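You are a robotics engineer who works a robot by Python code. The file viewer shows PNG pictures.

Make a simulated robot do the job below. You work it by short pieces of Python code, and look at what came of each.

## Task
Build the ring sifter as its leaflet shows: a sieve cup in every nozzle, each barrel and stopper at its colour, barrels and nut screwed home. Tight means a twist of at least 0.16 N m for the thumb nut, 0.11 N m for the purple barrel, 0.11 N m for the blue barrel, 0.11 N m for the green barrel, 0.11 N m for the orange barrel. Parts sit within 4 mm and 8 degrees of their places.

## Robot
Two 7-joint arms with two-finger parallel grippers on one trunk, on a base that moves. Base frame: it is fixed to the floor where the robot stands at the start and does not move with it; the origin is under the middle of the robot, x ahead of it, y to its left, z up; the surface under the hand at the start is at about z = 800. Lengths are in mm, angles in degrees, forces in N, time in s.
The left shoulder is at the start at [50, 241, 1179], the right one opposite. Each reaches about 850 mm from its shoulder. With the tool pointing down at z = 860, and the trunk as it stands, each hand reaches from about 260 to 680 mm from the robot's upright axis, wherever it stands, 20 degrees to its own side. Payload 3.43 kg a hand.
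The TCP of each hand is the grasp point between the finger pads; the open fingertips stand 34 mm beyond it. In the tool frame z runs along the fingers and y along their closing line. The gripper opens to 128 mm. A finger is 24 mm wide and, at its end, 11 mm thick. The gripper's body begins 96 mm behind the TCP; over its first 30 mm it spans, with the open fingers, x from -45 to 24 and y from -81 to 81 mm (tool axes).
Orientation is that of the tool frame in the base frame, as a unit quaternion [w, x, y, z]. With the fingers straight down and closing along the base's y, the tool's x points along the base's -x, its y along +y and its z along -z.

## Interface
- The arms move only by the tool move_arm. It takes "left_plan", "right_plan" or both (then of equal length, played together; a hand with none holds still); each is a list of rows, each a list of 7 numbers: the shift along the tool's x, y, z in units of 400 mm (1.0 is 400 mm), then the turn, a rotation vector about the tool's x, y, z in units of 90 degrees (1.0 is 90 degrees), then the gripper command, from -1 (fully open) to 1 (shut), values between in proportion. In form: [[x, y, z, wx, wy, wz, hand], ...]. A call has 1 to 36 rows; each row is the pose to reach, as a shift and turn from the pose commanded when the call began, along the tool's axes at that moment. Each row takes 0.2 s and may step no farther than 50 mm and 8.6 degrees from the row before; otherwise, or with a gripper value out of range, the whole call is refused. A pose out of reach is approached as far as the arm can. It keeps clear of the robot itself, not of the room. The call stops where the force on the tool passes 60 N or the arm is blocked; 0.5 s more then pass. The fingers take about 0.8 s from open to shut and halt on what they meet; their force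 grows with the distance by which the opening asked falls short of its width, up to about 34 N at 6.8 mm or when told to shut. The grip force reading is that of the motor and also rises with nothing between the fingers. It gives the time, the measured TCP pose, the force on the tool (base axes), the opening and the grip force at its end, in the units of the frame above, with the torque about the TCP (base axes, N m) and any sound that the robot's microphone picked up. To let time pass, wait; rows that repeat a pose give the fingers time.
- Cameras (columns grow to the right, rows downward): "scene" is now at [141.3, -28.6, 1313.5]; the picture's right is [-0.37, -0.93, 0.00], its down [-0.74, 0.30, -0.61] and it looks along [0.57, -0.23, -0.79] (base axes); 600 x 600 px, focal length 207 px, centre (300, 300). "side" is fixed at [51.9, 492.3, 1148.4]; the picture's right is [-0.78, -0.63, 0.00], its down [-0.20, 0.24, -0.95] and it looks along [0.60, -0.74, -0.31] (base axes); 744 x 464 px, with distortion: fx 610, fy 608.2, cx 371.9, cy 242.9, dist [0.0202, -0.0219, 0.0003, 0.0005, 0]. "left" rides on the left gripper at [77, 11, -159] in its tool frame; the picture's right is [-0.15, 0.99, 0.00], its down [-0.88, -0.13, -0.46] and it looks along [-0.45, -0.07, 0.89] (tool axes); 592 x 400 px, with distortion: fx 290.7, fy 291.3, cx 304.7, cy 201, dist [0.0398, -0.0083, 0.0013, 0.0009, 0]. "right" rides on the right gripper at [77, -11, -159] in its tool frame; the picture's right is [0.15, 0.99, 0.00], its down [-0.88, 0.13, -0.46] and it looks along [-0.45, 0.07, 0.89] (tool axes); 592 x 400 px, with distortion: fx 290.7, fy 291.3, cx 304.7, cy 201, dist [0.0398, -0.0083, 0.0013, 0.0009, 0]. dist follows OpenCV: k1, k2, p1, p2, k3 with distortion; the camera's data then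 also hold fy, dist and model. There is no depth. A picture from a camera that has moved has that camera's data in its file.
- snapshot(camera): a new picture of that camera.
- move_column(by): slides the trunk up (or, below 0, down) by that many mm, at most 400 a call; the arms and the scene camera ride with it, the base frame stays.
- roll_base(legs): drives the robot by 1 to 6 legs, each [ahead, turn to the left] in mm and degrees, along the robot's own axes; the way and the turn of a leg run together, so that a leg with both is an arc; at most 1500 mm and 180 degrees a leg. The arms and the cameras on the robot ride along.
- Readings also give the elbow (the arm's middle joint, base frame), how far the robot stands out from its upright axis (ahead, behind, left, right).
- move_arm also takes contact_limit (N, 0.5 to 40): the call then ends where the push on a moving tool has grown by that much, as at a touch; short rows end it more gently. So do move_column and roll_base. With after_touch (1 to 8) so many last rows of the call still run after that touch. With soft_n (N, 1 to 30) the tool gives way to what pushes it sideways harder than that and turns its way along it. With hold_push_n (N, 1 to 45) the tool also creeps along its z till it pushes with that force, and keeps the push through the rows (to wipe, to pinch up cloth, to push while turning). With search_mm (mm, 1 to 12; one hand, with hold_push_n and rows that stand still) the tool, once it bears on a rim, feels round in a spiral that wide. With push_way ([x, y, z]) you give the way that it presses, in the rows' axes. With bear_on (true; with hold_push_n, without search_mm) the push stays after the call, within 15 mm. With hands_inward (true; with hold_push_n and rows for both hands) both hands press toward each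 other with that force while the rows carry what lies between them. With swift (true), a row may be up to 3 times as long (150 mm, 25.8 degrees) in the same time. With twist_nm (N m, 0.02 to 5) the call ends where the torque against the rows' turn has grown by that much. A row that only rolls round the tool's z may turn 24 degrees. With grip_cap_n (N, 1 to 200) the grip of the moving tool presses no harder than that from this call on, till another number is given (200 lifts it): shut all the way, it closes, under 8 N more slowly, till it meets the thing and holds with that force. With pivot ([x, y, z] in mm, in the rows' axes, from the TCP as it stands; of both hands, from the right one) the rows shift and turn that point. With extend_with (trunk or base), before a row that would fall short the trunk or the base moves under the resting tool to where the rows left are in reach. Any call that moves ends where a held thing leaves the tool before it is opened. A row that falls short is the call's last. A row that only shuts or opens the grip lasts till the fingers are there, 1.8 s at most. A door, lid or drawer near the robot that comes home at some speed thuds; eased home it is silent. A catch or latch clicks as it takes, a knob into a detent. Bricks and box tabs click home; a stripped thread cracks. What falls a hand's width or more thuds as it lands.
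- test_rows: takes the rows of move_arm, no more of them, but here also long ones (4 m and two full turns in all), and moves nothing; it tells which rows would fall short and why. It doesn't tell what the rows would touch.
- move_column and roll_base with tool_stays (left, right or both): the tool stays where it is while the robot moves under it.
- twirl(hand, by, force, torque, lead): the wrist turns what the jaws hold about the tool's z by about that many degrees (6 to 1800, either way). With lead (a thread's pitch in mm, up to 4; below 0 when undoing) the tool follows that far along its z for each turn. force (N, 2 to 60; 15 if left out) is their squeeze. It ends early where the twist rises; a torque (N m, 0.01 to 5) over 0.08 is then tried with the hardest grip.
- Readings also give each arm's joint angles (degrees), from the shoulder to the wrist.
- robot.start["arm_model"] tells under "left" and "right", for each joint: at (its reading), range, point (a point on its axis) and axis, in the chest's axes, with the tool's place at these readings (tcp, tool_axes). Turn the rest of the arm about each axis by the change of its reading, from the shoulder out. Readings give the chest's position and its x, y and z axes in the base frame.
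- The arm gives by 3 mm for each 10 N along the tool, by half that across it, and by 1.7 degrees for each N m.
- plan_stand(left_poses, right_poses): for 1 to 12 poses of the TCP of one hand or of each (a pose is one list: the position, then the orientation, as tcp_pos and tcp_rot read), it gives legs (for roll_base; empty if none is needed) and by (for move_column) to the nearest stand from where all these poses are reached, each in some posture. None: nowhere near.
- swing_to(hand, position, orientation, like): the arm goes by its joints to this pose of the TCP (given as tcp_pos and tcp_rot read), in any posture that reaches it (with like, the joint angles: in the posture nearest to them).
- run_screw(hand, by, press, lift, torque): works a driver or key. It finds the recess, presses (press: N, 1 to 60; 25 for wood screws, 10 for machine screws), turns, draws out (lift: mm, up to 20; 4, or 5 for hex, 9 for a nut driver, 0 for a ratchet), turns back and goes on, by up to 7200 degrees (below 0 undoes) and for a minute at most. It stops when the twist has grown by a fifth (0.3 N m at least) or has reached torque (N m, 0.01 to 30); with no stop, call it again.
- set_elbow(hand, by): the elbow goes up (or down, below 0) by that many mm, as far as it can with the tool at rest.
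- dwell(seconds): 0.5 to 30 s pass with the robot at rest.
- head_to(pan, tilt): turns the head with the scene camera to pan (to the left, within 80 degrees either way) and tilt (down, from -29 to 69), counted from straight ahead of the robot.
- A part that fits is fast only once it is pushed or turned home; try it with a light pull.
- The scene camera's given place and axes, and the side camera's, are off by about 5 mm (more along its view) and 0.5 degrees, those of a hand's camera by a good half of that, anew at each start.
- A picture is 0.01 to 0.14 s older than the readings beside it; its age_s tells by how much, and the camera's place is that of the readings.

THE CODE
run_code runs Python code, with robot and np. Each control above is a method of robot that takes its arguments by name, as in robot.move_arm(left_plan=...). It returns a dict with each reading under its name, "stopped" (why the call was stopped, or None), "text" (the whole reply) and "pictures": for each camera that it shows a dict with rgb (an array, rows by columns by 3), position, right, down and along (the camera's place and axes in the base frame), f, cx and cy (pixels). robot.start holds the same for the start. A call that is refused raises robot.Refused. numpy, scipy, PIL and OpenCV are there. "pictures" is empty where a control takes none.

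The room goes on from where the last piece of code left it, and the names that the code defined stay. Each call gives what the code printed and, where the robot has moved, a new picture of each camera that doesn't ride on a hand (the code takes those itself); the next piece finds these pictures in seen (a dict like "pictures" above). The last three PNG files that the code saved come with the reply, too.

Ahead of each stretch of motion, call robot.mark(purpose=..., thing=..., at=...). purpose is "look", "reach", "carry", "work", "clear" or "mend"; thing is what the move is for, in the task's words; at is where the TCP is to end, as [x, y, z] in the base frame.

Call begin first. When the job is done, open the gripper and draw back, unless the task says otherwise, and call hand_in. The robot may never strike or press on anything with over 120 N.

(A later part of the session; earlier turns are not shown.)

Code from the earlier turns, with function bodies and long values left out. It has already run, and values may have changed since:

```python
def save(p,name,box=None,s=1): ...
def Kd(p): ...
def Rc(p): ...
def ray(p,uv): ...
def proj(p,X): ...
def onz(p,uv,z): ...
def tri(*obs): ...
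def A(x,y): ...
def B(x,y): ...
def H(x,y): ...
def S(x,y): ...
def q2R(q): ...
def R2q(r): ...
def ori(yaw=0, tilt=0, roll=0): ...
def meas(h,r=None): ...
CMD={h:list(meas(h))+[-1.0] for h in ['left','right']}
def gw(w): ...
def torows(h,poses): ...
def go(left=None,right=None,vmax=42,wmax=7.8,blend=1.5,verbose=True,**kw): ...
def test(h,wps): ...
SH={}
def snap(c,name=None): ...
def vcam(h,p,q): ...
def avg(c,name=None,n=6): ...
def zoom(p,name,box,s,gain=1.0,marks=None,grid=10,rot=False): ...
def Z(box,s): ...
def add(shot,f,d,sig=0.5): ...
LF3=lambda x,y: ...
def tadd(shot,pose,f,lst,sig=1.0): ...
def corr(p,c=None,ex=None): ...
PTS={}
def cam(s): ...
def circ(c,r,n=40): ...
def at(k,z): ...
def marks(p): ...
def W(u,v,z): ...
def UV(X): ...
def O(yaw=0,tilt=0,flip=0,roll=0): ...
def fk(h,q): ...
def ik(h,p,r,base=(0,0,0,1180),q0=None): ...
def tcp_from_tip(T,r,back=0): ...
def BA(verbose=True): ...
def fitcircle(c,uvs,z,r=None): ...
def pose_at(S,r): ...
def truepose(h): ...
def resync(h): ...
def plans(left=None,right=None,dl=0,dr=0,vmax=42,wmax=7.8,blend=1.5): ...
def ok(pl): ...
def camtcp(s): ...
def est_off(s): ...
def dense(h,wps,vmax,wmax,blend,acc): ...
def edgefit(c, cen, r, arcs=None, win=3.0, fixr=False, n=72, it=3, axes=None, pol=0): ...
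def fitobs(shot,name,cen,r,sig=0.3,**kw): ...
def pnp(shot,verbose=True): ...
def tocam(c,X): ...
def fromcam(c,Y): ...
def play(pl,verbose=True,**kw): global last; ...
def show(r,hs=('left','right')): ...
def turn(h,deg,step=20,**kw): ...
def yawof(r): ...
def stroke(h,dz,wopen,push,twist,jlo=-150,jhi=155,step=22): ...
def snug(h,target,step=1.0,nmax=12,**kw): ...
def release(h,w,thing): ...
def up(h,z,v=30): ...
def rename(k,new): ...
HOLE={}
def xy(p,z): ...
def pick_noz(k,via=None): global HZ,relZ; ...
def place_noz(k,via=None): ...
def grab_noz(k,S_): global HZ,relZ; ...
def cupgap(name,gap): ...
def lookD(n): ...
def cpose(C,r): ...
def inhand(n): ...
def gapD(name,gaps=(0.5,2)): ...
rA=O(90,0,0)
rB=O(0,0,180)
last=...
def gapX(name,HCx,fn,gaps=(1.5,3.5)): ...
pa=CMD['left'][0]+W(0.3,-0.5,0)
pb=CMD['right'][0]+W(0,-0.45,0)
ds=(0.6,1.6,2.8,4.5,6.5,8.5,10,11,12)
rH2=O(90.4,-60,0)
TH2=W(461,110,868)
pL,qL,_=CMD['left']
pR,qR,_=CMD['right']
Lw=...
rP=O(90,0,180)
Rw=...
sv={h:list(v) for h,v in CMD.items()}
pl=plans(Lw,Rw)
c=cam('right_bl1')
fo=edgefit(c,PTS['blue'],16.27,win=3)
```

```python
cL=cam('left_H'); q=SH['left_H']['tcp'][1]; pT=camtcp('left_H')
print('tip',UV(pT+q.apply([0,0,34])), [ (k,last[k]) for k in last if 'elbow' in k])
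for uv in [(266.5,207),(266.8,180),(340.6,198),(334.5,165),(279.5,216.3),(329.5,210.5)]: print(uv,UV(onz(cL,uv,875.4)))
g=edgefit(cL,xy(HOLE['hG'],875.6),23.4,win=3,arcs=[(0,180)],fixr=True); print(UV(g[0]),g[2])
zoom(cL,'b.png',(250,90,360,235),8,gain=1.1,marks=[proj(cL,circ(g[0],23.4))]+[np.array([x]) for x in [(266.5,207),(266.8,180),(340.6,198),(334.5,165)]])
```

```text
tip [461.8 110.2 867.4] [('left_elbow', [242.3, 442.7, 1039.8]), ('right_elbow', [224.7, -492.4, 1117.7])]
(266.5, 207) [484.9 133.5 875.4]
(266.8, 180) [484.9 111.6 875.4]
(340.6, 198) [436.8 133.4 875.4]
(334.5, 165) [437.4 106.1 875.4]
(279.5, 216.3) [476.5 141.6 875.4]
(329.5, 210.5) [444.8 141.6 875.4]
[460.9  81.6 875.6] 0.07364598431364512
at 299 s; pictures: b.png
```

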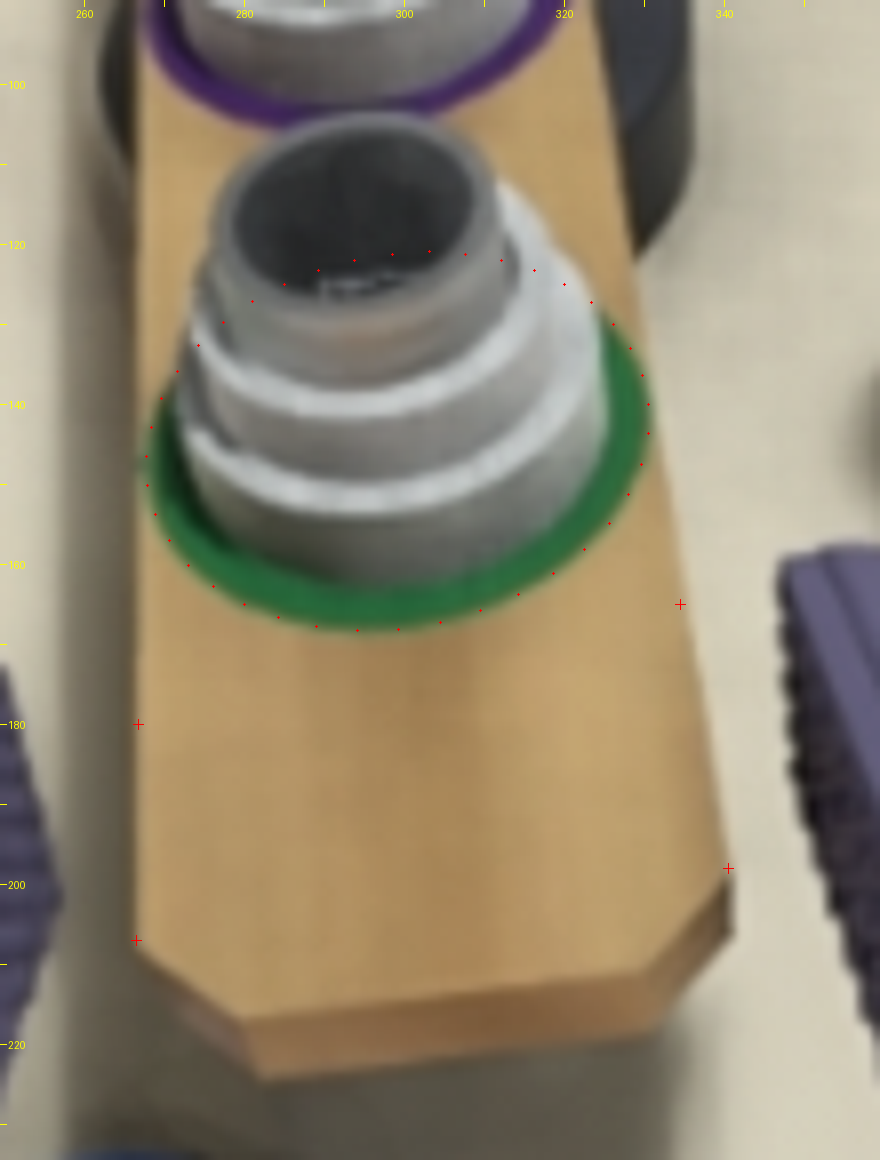

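```python
robot.mark(purpose='reach',thing='blue barrel',at=list(at('blue',865)))
r=play({'left':[(CMD['left'][0],CMD['left'][1],1.0)],'right':[(CMD['right'][0],CMD['right'][1],1.0)]},grip_cap_n=200)
def barrel_inhand(name,ztop=861.7):
    avg('right',name,4); c=cam(name); f=edgefit(c,onz(c,(304,193),ztop),16.2,win=4)
    q=SH[name]['tcp'][1]; print('bore',np.round(f[1:],2),'tool',q.inv().apply(f[0]-camtcp(name)),'px',proj(c,f[0]),'cam',tocam(c,f[0]))
    return tocam(c,f[0])
HB=barrel_inhand('right_bl2')
NB=W(461,-133.5,0)
rS=O(215,0,180)
p=CMD['right'][0]
Rw=[(xy(p,935),O(125,0,180),None,30),(xy(0.7*p+0.3*NB,975),O(155,0,180),None,30),(xy(NB,975),O(200,0,180),None,25),(xy(NB,957),rS,None,8)]
pl=plans(right=Rw); print(len(pl['right']),ok(pl))
for b in pl['right']: print(UV(b[0]+b[1].apply([0,0,62])),round(yawof(b[1])))
```

```text
t 299.6 stopped: None
  left [474.6  85.1 883.5] uv [461.4 139.9] ytr [ 83.8 -59.7   0.1] F [0.5, -0.3, -0.1] T [0.03, 0.02, -0.04] w 47.2 gf 34.1 
      J [52.5, 44.0, -65.0, 83.7, -57.1, 62.4, -79.5] cmd-meas [-0.7 -0.4  1.5]
  right [ 353.4 -221.6  866.7] uv [ 376.8 -178.9] ytr [-96.6   0.2  -0.2] F [0.4, -1.1, 0.9] T [0.01, -0.03, 0.02] w 37.9 gf 34.6 
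      J [70.1, 57.3, -83.1, 125.8, -104.3, 88.3, -15.2] cmd-meas [ 1.   0.7 -1.7]
bore [16.2  0.1 70. ] tool [-0.4  0.1  4.9] px [[303.6 193.4]] cam [ -0.7  -4.6 177.3]
18 True
[ 377.7 -178.   808.3] -94
[ 377.7 -178.   822.3] -87
[ 377.7 -178.   837.9] -79
[ 377.7 -178.   853.2] -72
[ 378.2 -177.7  868.4] -64
[ 382.3 -175.5  880.4] -56
[ 388.8 -172.1  890.8] -48
[ 395.2 -168.7  901. ] -41
[ 402.1 -165.   910.2] -33
[ 411.2 -160.1  913. ] -25
[ 421.2 -154.8  913. ] -17
[ 431.3 -149.4  913. ] -10
[ 441.2 -144.1  913. ] -2
[ 451.3 -138.7  913. ] 6
[ 459.2 -134.5  911.4] 13
[ 461.  -133.5  904.9] 20
[ 461.  -133.5  897.7] 26
[ 461.  -133.5  895. ] 28
at 300 s; pictures: scene, side
```

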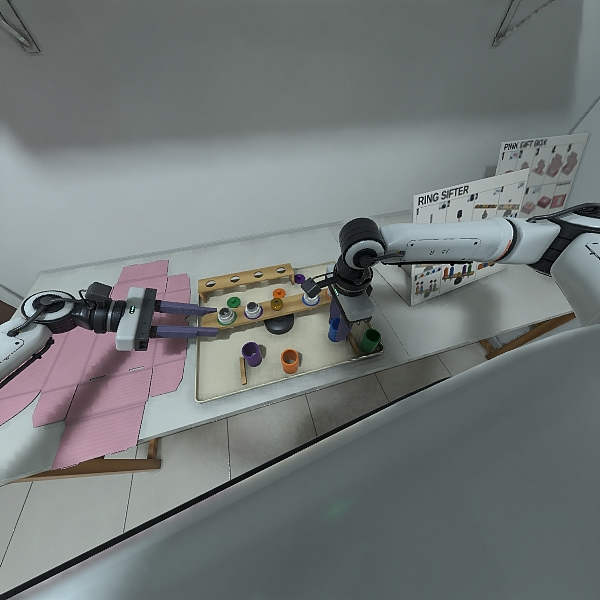

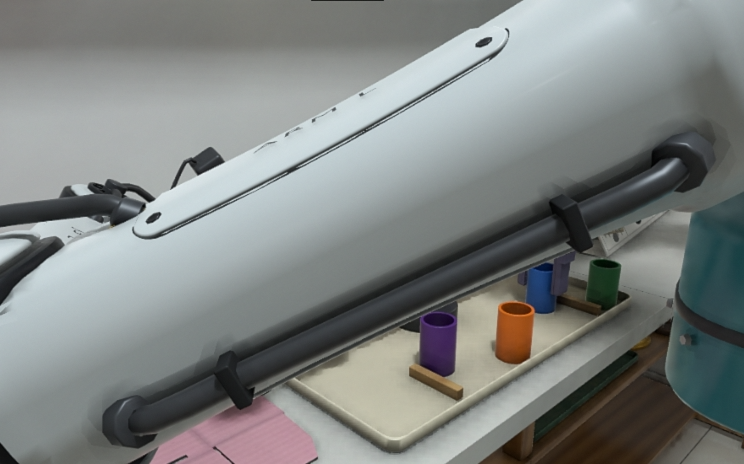

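```python
robot.mark(purpose='carry',thing='blue barrel',at=list(xy(NB,957)))
r=play(pl)
def gapB(name,gaps=(1.5,3.5),fn='a.png'):
    avg('right',name,4); c=cam(name); ch=fromcam(c,HB)
    ft=edgefit(c,ch,16.2,win=1.5); print(name,'top',np.round(ft[1:],2),UV(ft[0]-ch),UV(ch))
    ch=ft[0]
    cb=edgefit(c,ch-[0,0,57.6],19.45,win=1.5,arcs=[(215,325)],fixr=True); print('bottom',UV(cb[0]-ch),round(cb[2],2))
    for gap in gaps:
        cl=edgefit(c,ch-[0,0,57.6+gap+8],19,win=2,arcs=[(220,320)],fixr=True)
        rg=edgefit(c,ch-[0,0,57.6+16.6+gap],23.4,win=2.5,arcs=[(200,340)],fixr=True)
        print(gap,'collar',UV(cl[0]-ch),round(cl[2],2),'ring',UV(rg[0]-ch),round(rg[2],2))
    zoom(c,fn,(255,105,355,225),9,gain=1.2,marks=[proj(c,circ(x[0],x[1])) for x in (ft,cb,cl,rg)])
    return c,ch
c,ch=gapB('right_bl3')
avg('left','left_bl3',4); zoom(cam('left_bl3'),'b.png',(230,0,350,130),8,gain=1.1)
avg('scene','scene_bl3',4); zoom(SH['scene_bl3'],'c.png',(260,250,360,350),9)
```

```text
t 303.6 stopped: None
  right [ 443.  -185.1  957.7] uv [ 461.6 -132.2] ytr [28.   0.1 -0.1] F [0.1, 0.0, -0.8] T [0.02, 0.0, 0.03] w 37.9 gf 33.8 
      J [83.5, 43.7, -79.2, 106.8, -92.8, 97.4, -145.6] cmd-meas [-0.7 -1.3 -0.7]
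right_bl3 top [16.2  0.1 69. ] [-0.1  0.1  0. ] [ 460.7 -135.1  951.9]
bottom [  0.4  -1.5 -57.6] 0.15
1.5 collar [ -0.8  -1.3 -67.1] 0.07 ring [  0.5   0.6 -75.7] 0.01
3.5 collar [ -0.5  -1.  -69.1] 0.06 ring [  0.8   0.9 -77.7] 0.07
at 304 s; pictures: scene, side, a.png, b.png, c.png
```

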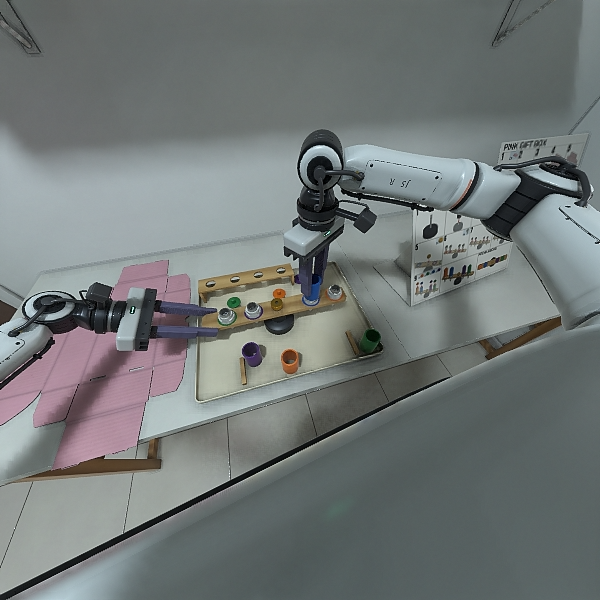

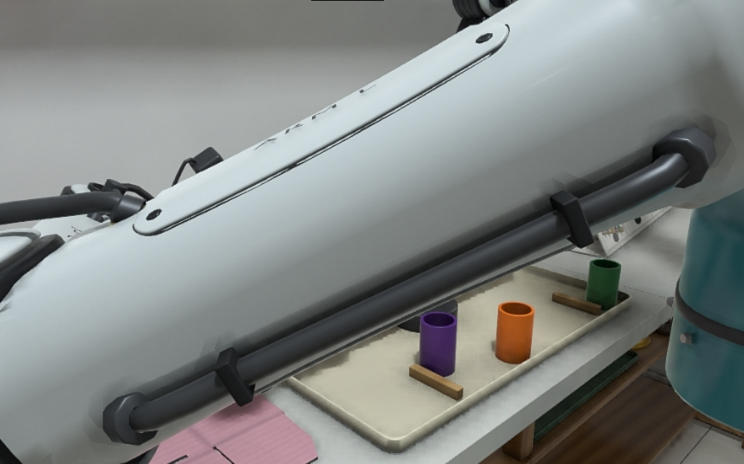

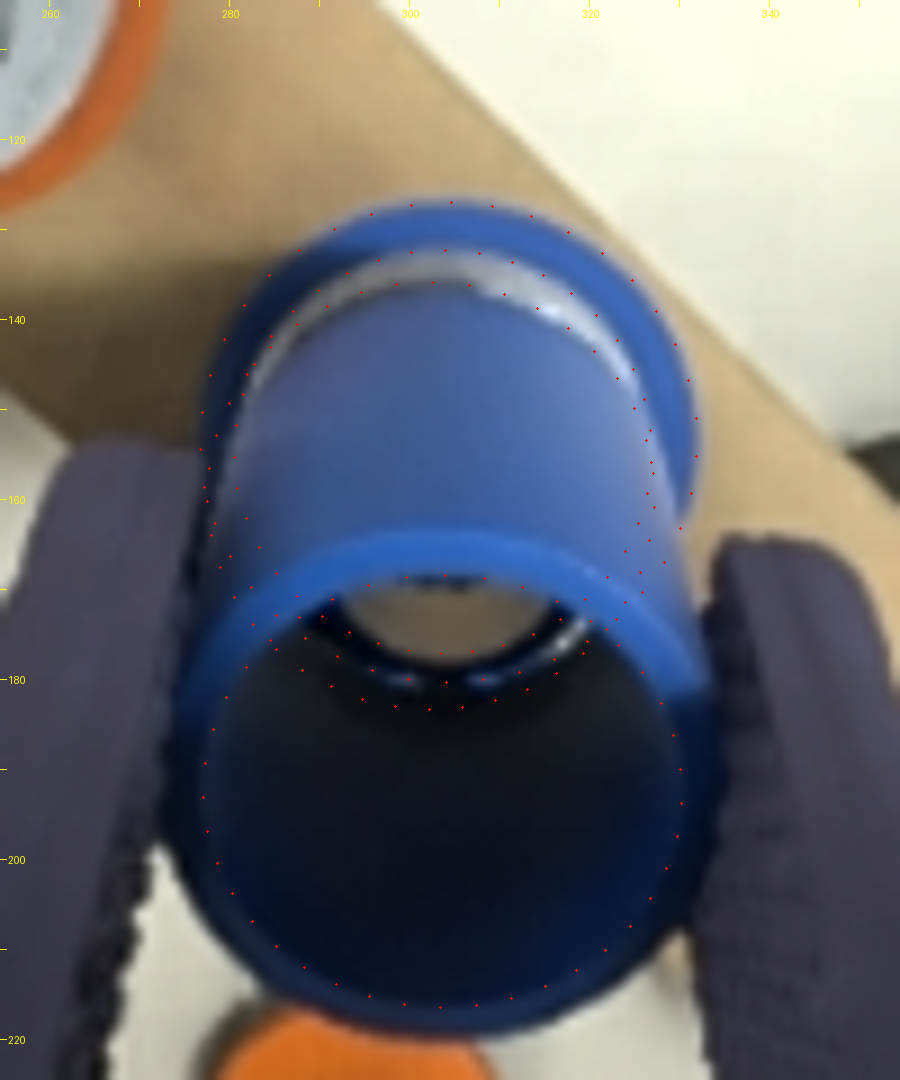

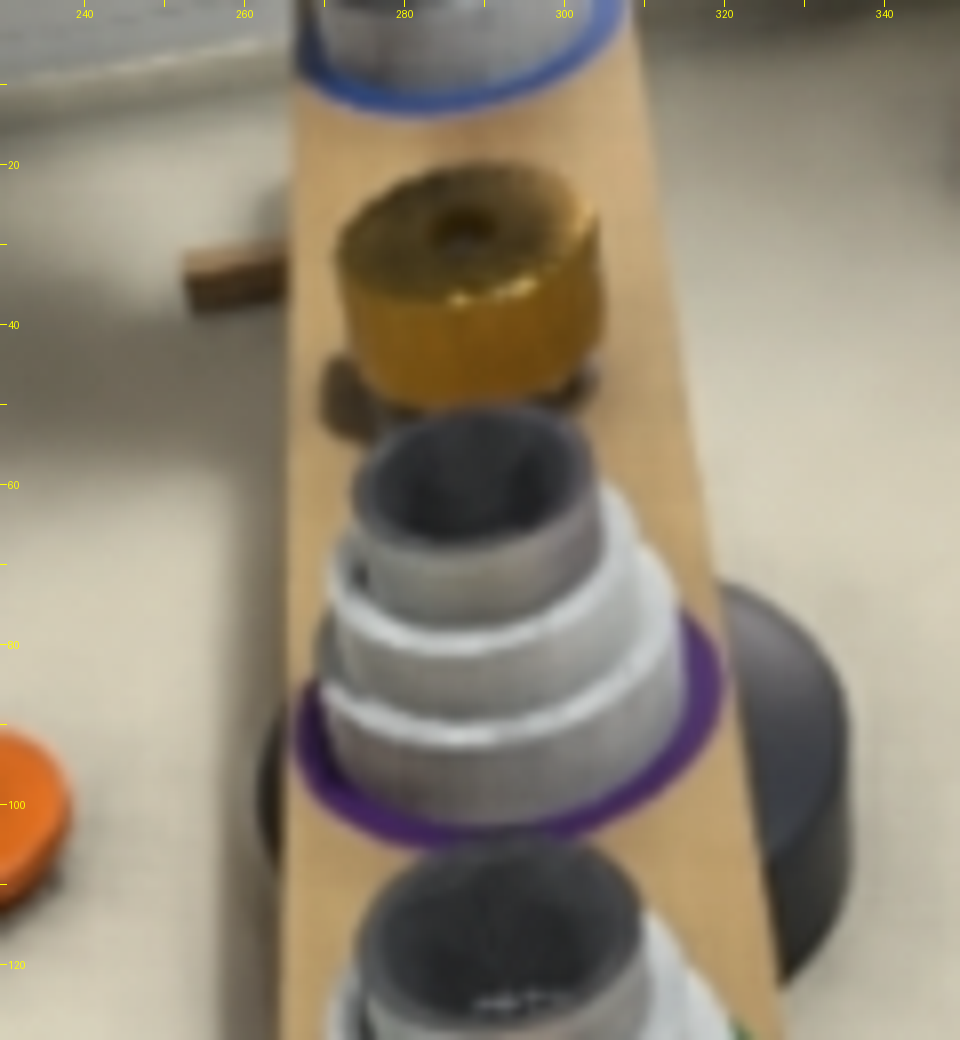

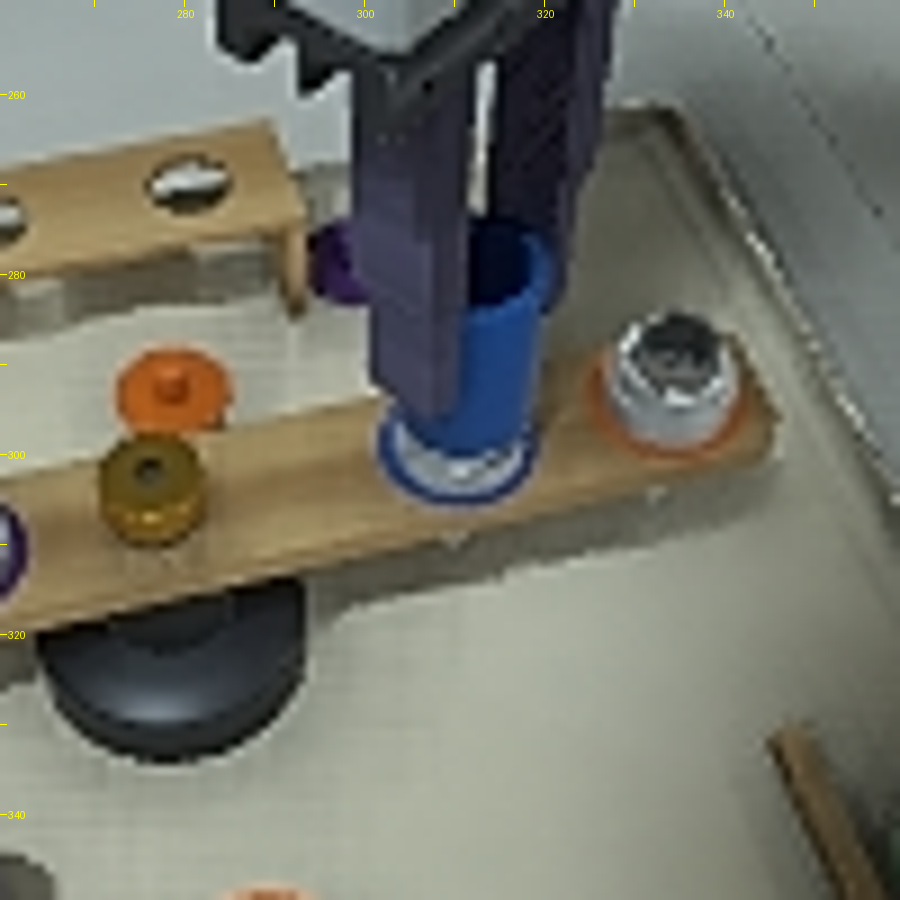

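```python
def gapB(name,gaps=(1.5,3.5),fn='a.png',new=True):
    if new: avg('right',name,4)
    c=cam(name); ch=fromcam(c,HB)
    ft=edgefit(c,ch,16.2,win=1.5,arcs=[(200,340)],fixr=True); print(name,'top',np.round(ft[1:],2),UV(ft[0]-ch),UV(ch))
    for gap in gaps:
        zr=57.6+16.6+gap
        rg=edgefit(c,ch-[0,0,zr],23.4,win=2.5,arcs=[(190,350)],fixr=True)
        cl=edgefit(c,rg[0],19,win=1.5,arcs=[(215,325)],fixr=True,pol=-1)
        try: cu=edgefit(c,xy(rg[0],ch[2]-57.6-gap+7),10,win=2,arcs=[(20,160)],fixr=True,pol=-1)
        except Exception as e: cu=cl
        print(gap,'ring',UV(rg[0]-ch),round(rg[2],2),'collar',UV(cl[0]-ch),round(cl[2],2),'cup',UV(cu[0]-ch),round(cu[2],2))
    zoom(c,fn,(255,105,355,225),9,gain=1.2,marks=[proj(c,circ(x[0],x[1])) for x in (ft,cu,cl,rg)])
    return c,ch
c,ch=gapB('right_bl3',new=False)
```

```text
right_bl3 top [16.2  0.1 27. ] [-0.   0.1  0. ] [ 460.7 -135.1  951.9]
1.5 ring [  0.5   0.6 -75.7] 0.0 collar [  0.6   0.1 -75.7] 0.01 cup [  1.2   1.2 -52.1] 0.08
3.5 ring [  0.8   0.9 -77.7] 0.07 collar [  1.    0.5 -77.7] 0.03 cup [  1.8   1.8 -54.1] 0.08
at 304 s; pictures: a.png
```

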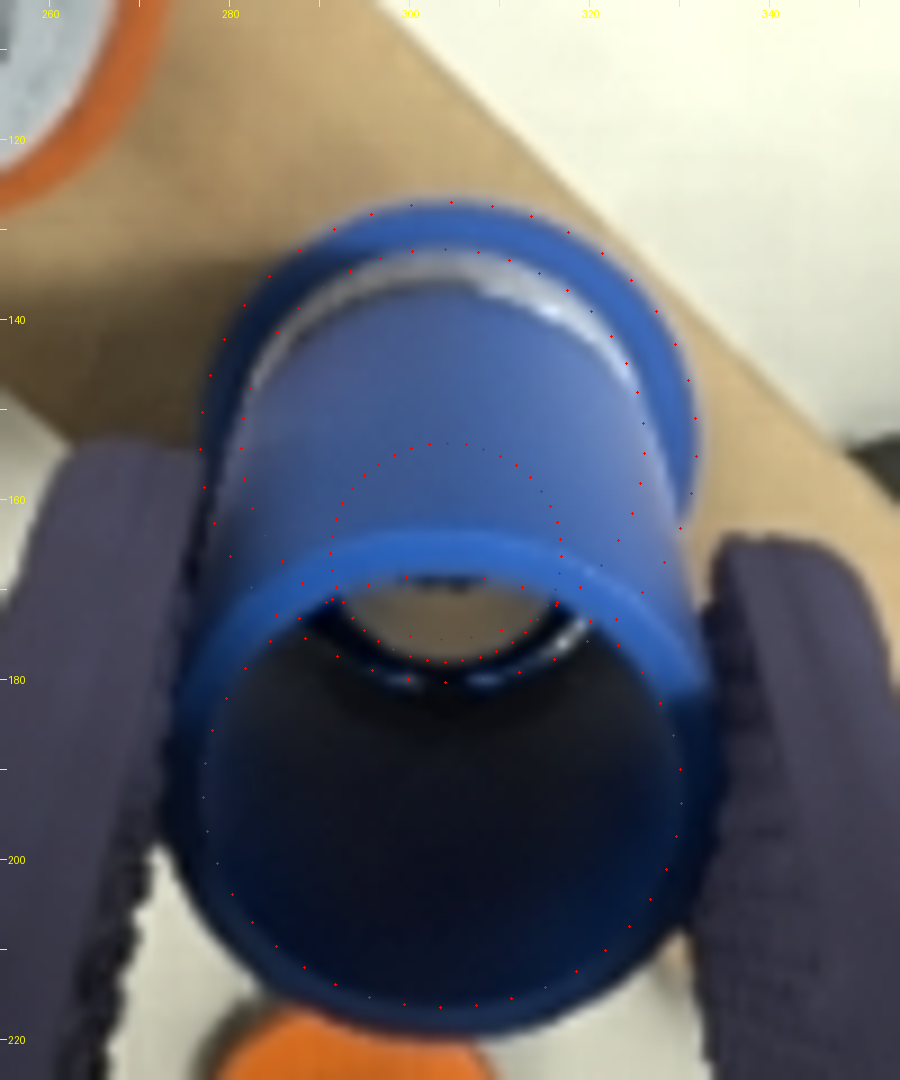

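```python
p=CMD['right'][0]+W(0.7,0.5,0)
r=play({'right':[(p-[0,0,d],rS,1.0) for d in (0.5,1.5,2.5,3.5,5,7,9,11)]},contact_limit=3)
c,ch=gapB('right_bl4',gaps=(-2,0))
```

```text
t 305.6 stopped: stopped in row 7 (right hand): the force on the tool changed by as much as was asked; the commanded pose now lies on the row's line, as far along as the tool got
  right [ 442.2 -187.   953.7] uv [ 461.  -134.1] ytr [28.   0.1 -0.1] F [-0.3, 0.5, 1.3] T [0.02, 0.0, -0.02] w 37.9 gf 34.0 
      J [83.1, 43.7, -79.3, 106.6, -93.2, 97.0, -145.7] cmd-meas [0.8 1.  0. ]
right_bl4 top [16.2  0.1 27. ] [0.  0.1 0. ] [ 462.5 -133.7  948.6]
-2 ring [ -0.3   0.5 -72.2] 0.07 collar [  0.1  -0.1 -72.2] 0.05 cup [  0.7   1.1 -48.6] 0.08
0 ring [ -0.    0.9 -74.2] 0.03 collar [  0.5   0.3 -74.2] 0.07 cup [  1.3   1.7 -50.6] 0.08
at 306 s; pictures: scene, side, a.png
```

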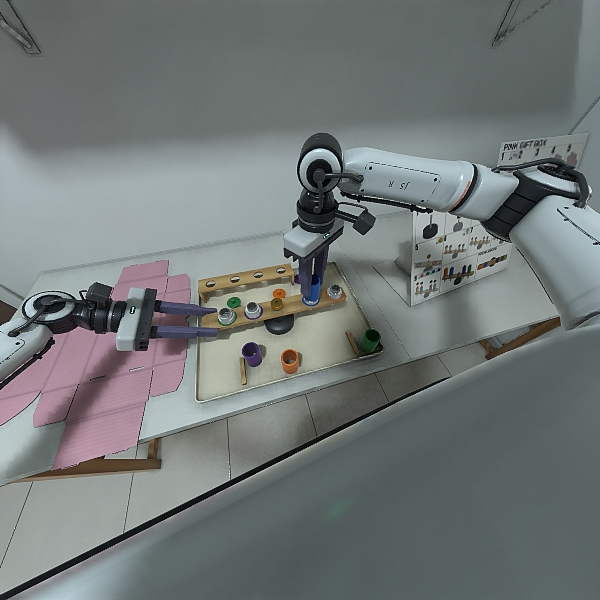

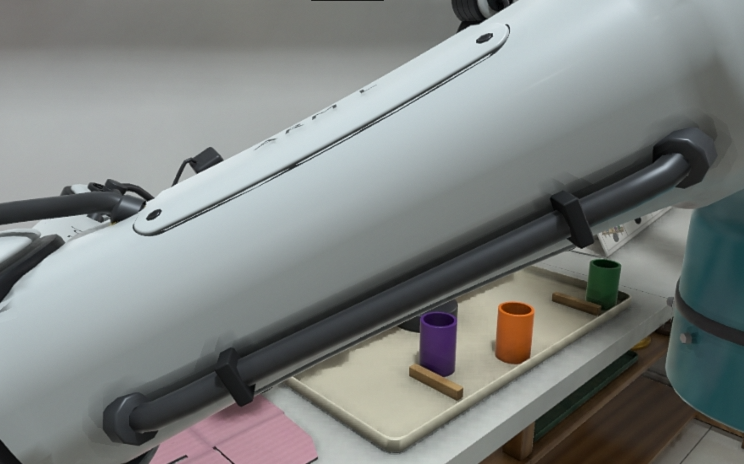

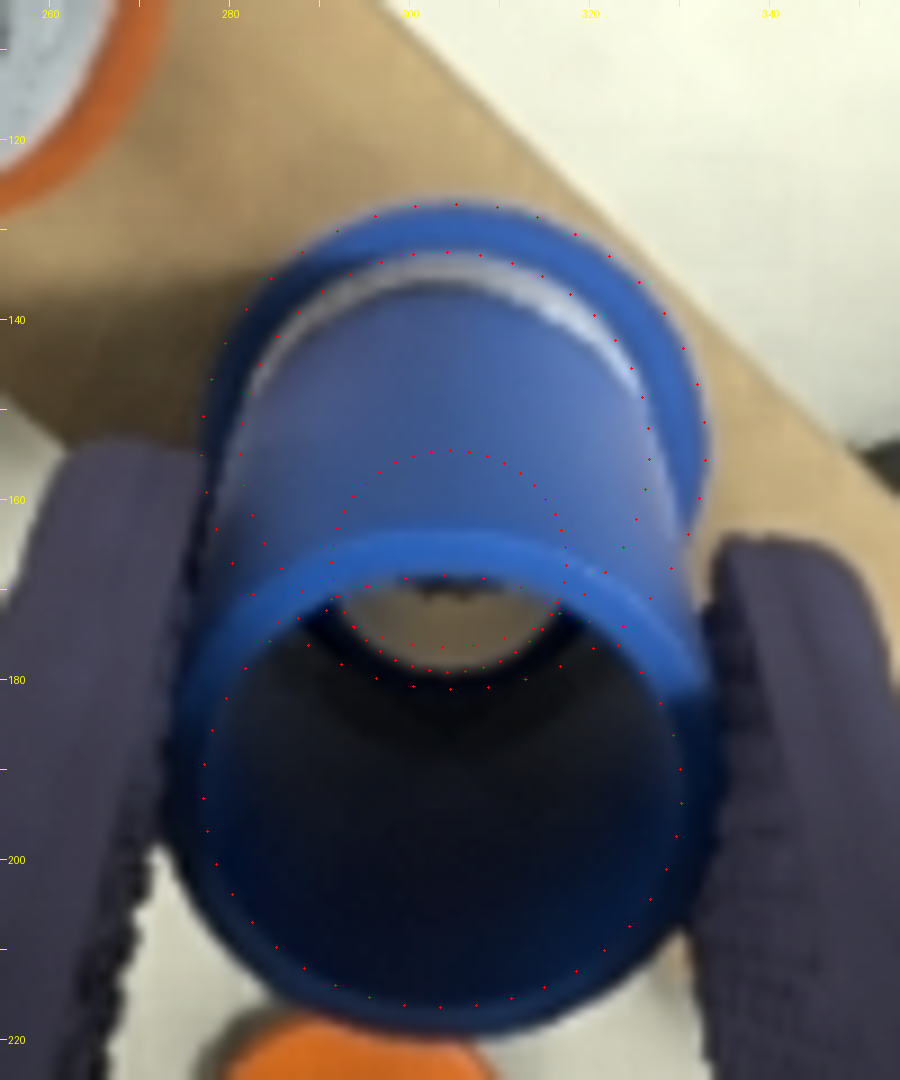

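```python
robot.mark(purpose='work',thing='blue barrel',at=list(meas('right')[0]-[0,0,3]))
z0=meas('right')[0][2]
r=turn('right',300,step=20,hold_push_n=8,twist_nm=0.15)
print('sank',z0-meas('right')[0][2]); show(last,('left',))
c,ch=gapB('right_bl5',gaps=(-2,-4))
```

```text
t 309.0 stopped: None
  right [ 442.7 -187.1  951.4] uv [ 461.5 -134.2] ytr [88.5  0.1 -0.2] F [0.2, -0.7, 5.6] T [0.06, 0.04, 0.01] w 37.9 gf 34.1 
      J [73.7, 41.9, -68.0, 106.8, -98.8, 103.7, 153.2] cmd-meas [0. 0. 0.]
sank 2.300000000000068
t 309.0 stopped: None
  left [474.3  85.2 883.9] uv [461.1 140. ] ytr [ 83.8 -59.5  -0.1] F [0.8, 0.0, 1.5] T [0.14, -0.02, 0.04] w 47.2 gf 33.6 
      J [52.5, 44.0, -65.1, 83.8, -57.2, 62.3, -79.5] cmd-meas [-0.4 -0.5  1.1]
right_bl5 top [16.2  0.  28. ] [-0.1  0.   0. ] [ 460.9 -133.5  945.2]
-2 ring [  0.3   1.1 -72.2] 0.06 collar [  0.1   0.6 -72.2] 0.07 cup [ -0.5   2.6 -48.6] 0.08
-4 ring [  0.4   0.7 -70.2] 0.08 collar [  0.2   0.1 -70.2] 0.07 cup [ -0.3   1.8 -46.6] 0.08
at 309 s; pictures: scene, side, a.png
```

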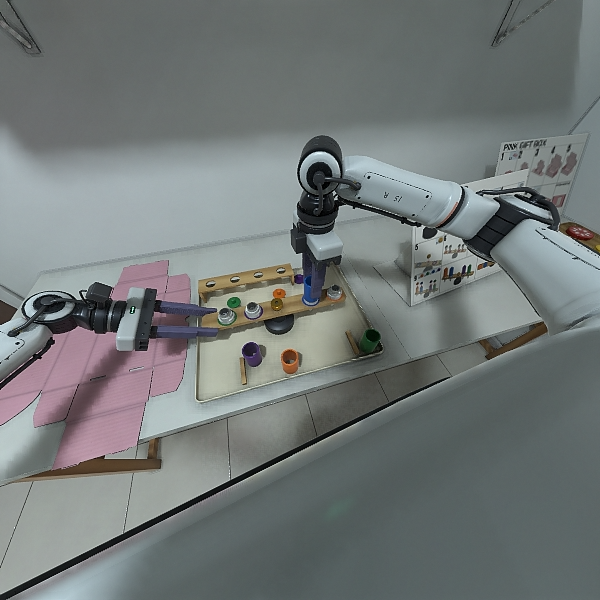

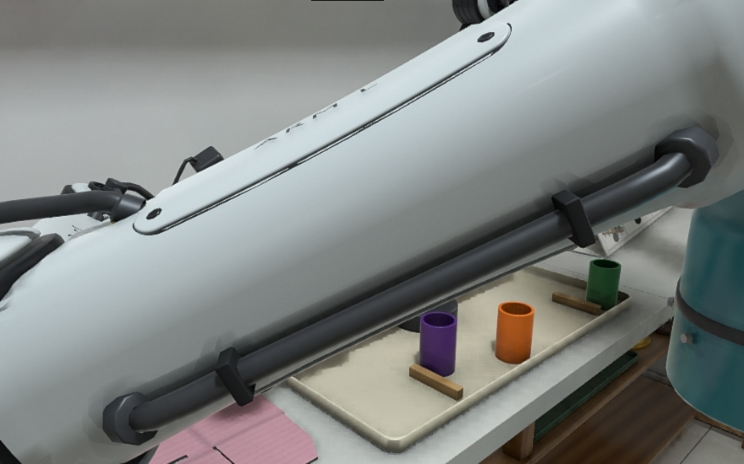

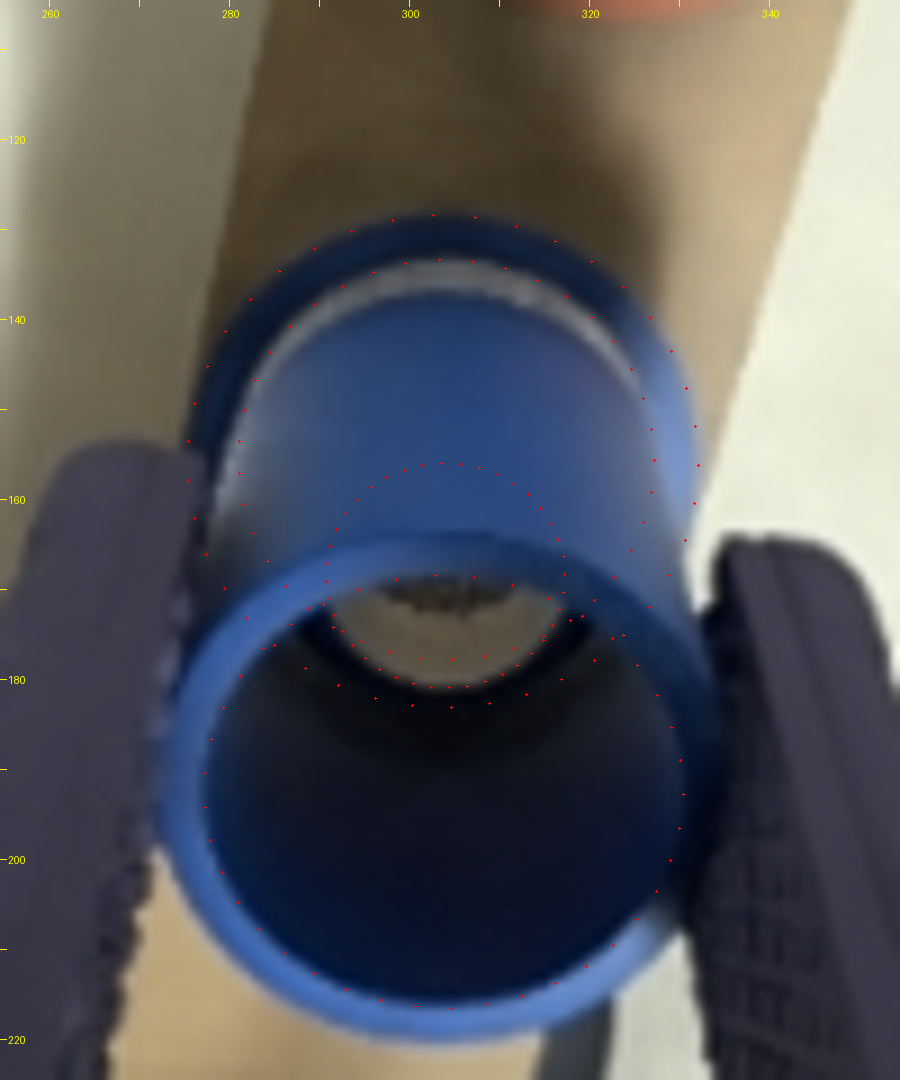

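```python
r=stroke('right',1.0,47,10,0.12,jlo=-150,jhi=155,step=20)
show(last,('left',))
c,ch=gapB('right_bl6',gaps=(-5,-7))
```

```text
t 317.7 stopped: None
  right [ 442.8 -187.5  945.5] uv [ 461.7 -134.6] ytr [86.9 -0.   0. ] F [0.3, -0.7, 11.2] T [-0.02, -0.04, 0.08] w 37.7 gf 34.3 
      J [70.6, 40.7, -64.3, 106.4, -100.9, 106.0, 153.8] cmd-meas [0. 0. 0.]
   turned 303.20000000000005 sank 2.0
t 317.7 stopped: None
  left [473.6  84.9 884.4] uv [460.5 139.6] ytr [ 84.1 -59.5   0.2] F [-0.1, -1.6, 2.2] T [0.22, 0.02, 0.08] w 47.2 gf 33.4 
      J [52.8, 44.1, -65.1, 84.0, -57.3, 62.4, -78.9] cmd-meas [ 0.3 -0.2  0.6]
right_bl6 top [16.2  0.1 25. ] [-0.2  1.   0. ] [ 460.7 -133.3  940.9]
-5 ring [ -0.6   1.5 -69.2] 0.08 collar [ -0.3   1.2 -69.2] 0.07 cup [ -0.5   3.5 -45.6] 0.13
-7 ring [ -0.5   1.1 -67.2] 0.07 collar [ -0.2   0.8 -67.2] 0.01 cup [ -0.3   2.6 -43.6] 0.09
at 318 s; pictures: scene, side, a.png
```

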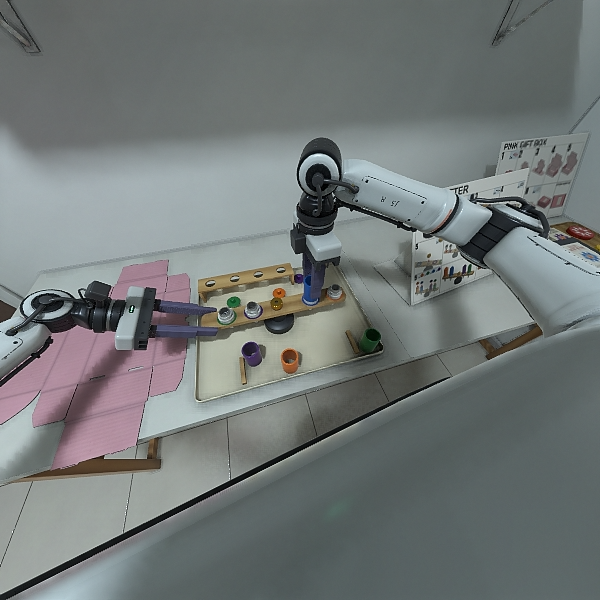

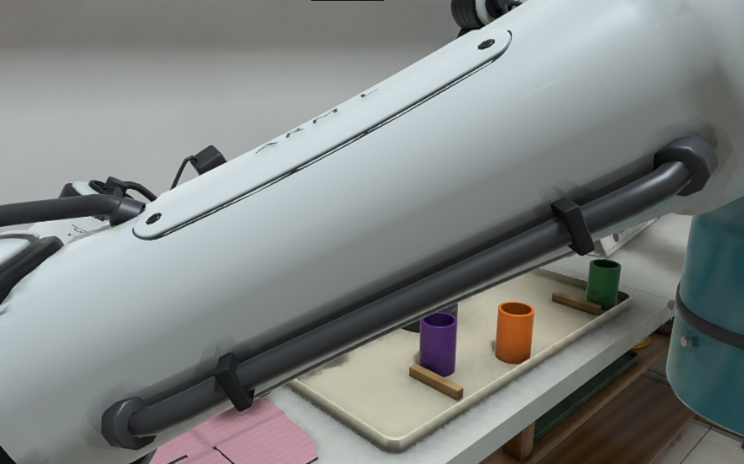

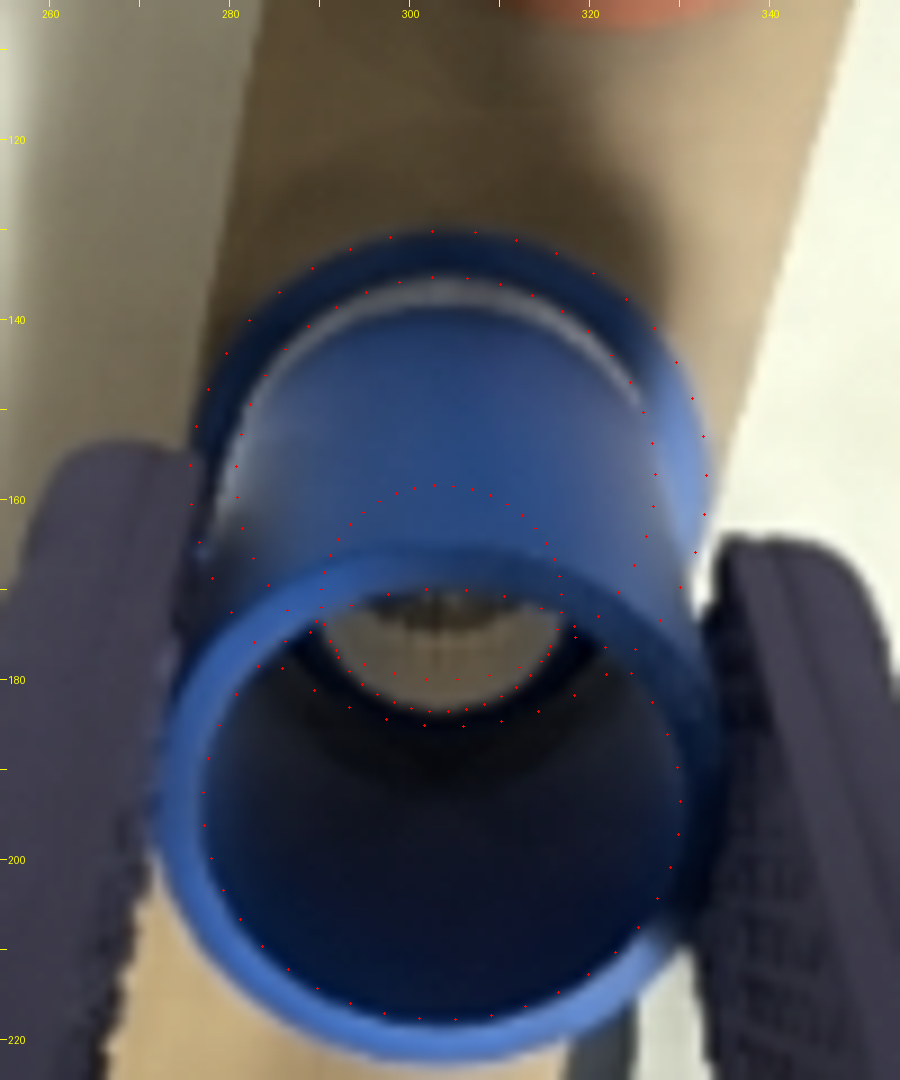

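```python
r=stroke('right',3.0,47,16,0.14,jlo=-60,jhi=150,step=10)
show(last,('left',))
c,ch=gapB('right_bl7',gaps=(-7,-8))
```

```text
t 329.2 stopped: None
  right [ 442.8 -187.1  942.1] uv [ 461.6 -134.2] ytr [92.3  0.6 -0. ] F [-2.2, 0.7, 15.3] T [0.25, 0.11, 0.1] w 37.8 gf 33.7 
      J [69.1, 40.9, -63.5, 106.5, -101.6, 105.6, 148.1] cmd-meas [0. 0. 0.]
   turned 207.1 sank 1.6999999999999318
t 329.2 stopped: None
  left [474.   84.9 886.2] uv [460.9 139.6] ytr [ 83.9 -59.7  -0. ] F [-0.2, 0.5, 3.5] T [0.08, 0.02, 0.08] w 47.2 gf 33.5 
      J [52.6, 44.1, -65.0, 83.9, -57.0, 62.3, -79.4] cmd-meas [-0.1 -0.2 -1.2]
right_bl7 top [16.2  0.1 27. ] [-0.6  1.7  0. ] [ 460.6 -133.4  936.8]
-7 ring [  0.2   1.5 -67.2] 0.07 collar [ -0.4   1.2 -67.2] 0.07 cup [ -0.6   2.9 -43.6] 0.15
-8 ring [  0.3   1.2 -66.2] 0.09 collar [ -0.3   1.  -66.2] 0.06 cup [ -0.4   2.5 -42.6] 0.15
at 329 s; pictures: scene, side, a.png
```

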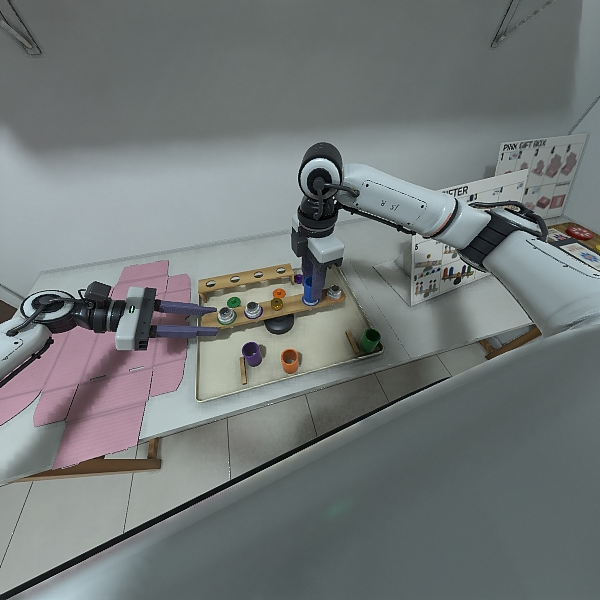

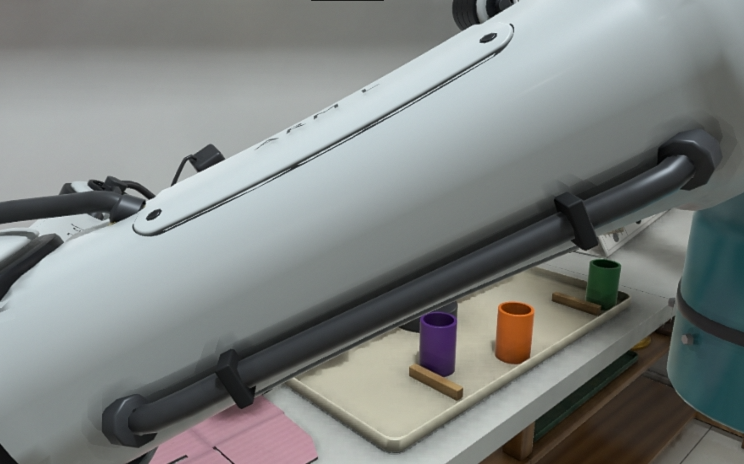

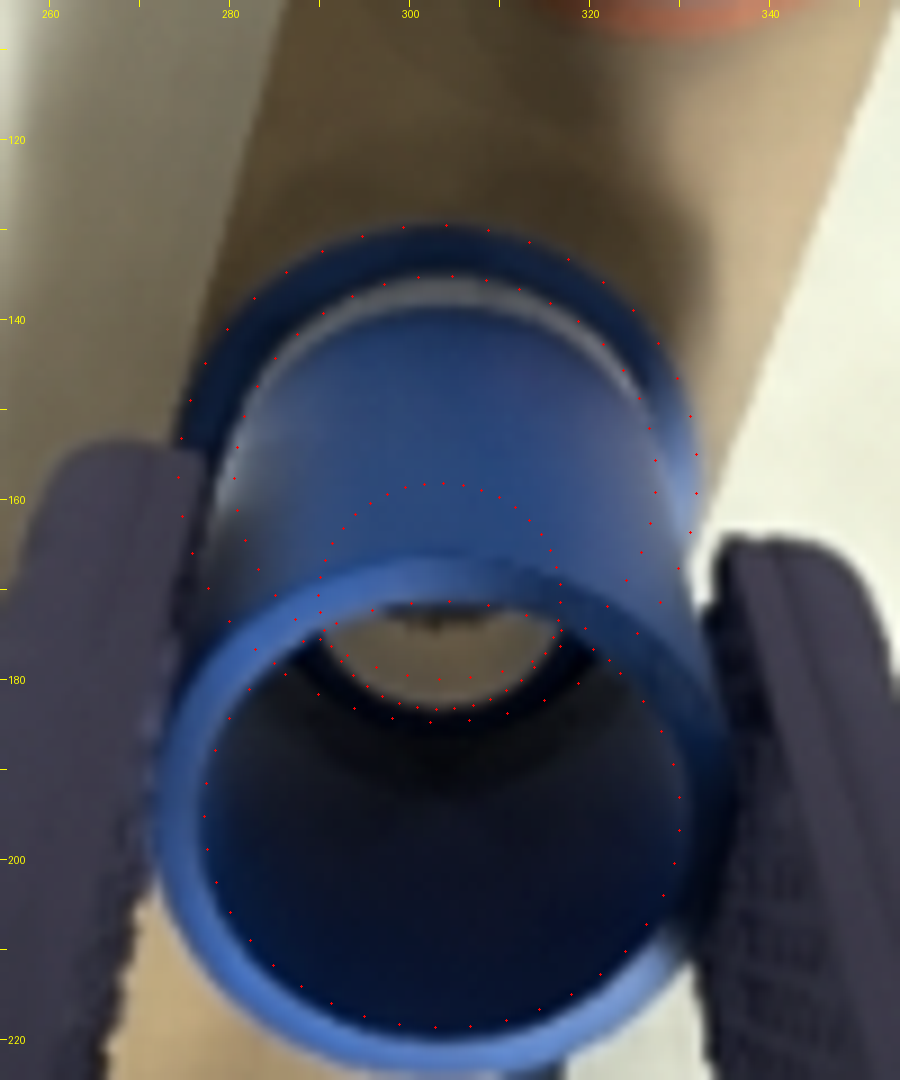

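```python
robot.mark(purpose='look',thing='blue barrel',at=list(meas('left')[0]))
last=robot.set_elbow(hand='left',by=110); show(last); print(last['left_elbow'])
avg('side','side_bl7',8); zoom(SH['side_bl7'],'a.png',(440,175,530,290),10,gain=1.1)
```

```text
t 330.9 stopped: None
  left [473.8  85.1 886.2] uv [460.6 139.8] ytr [ 83.9 -59.9  -0.1] F [0.5, -0.3, 5.0] T [-0.02, -0.06, 0.1] w 47.2 gf 33.7 
      J [84.5, 44.2, -114.5, 83.8, -17.2, 47.8, -102.7] cmd-meas [ 0.1 -0.4 -1.2]
  right [ 442.8 -186.9  942. ] uv [ 461.6 -134. ] ytr [91.9  0.5 -0.2] F [-1.2, -1.6, 16.6] T [0.2, 0.08, 0.01] w 37.8 gf 33.9 
      J [68.9, 40.9, -63.5, 106.5, -101.9, 105.4, 148.4] cmd-meas [ 0.  -0.2  0.1]
[283.1, 444.6, 1149.4]
at 331 s; pictures: scene, side, a.png
```

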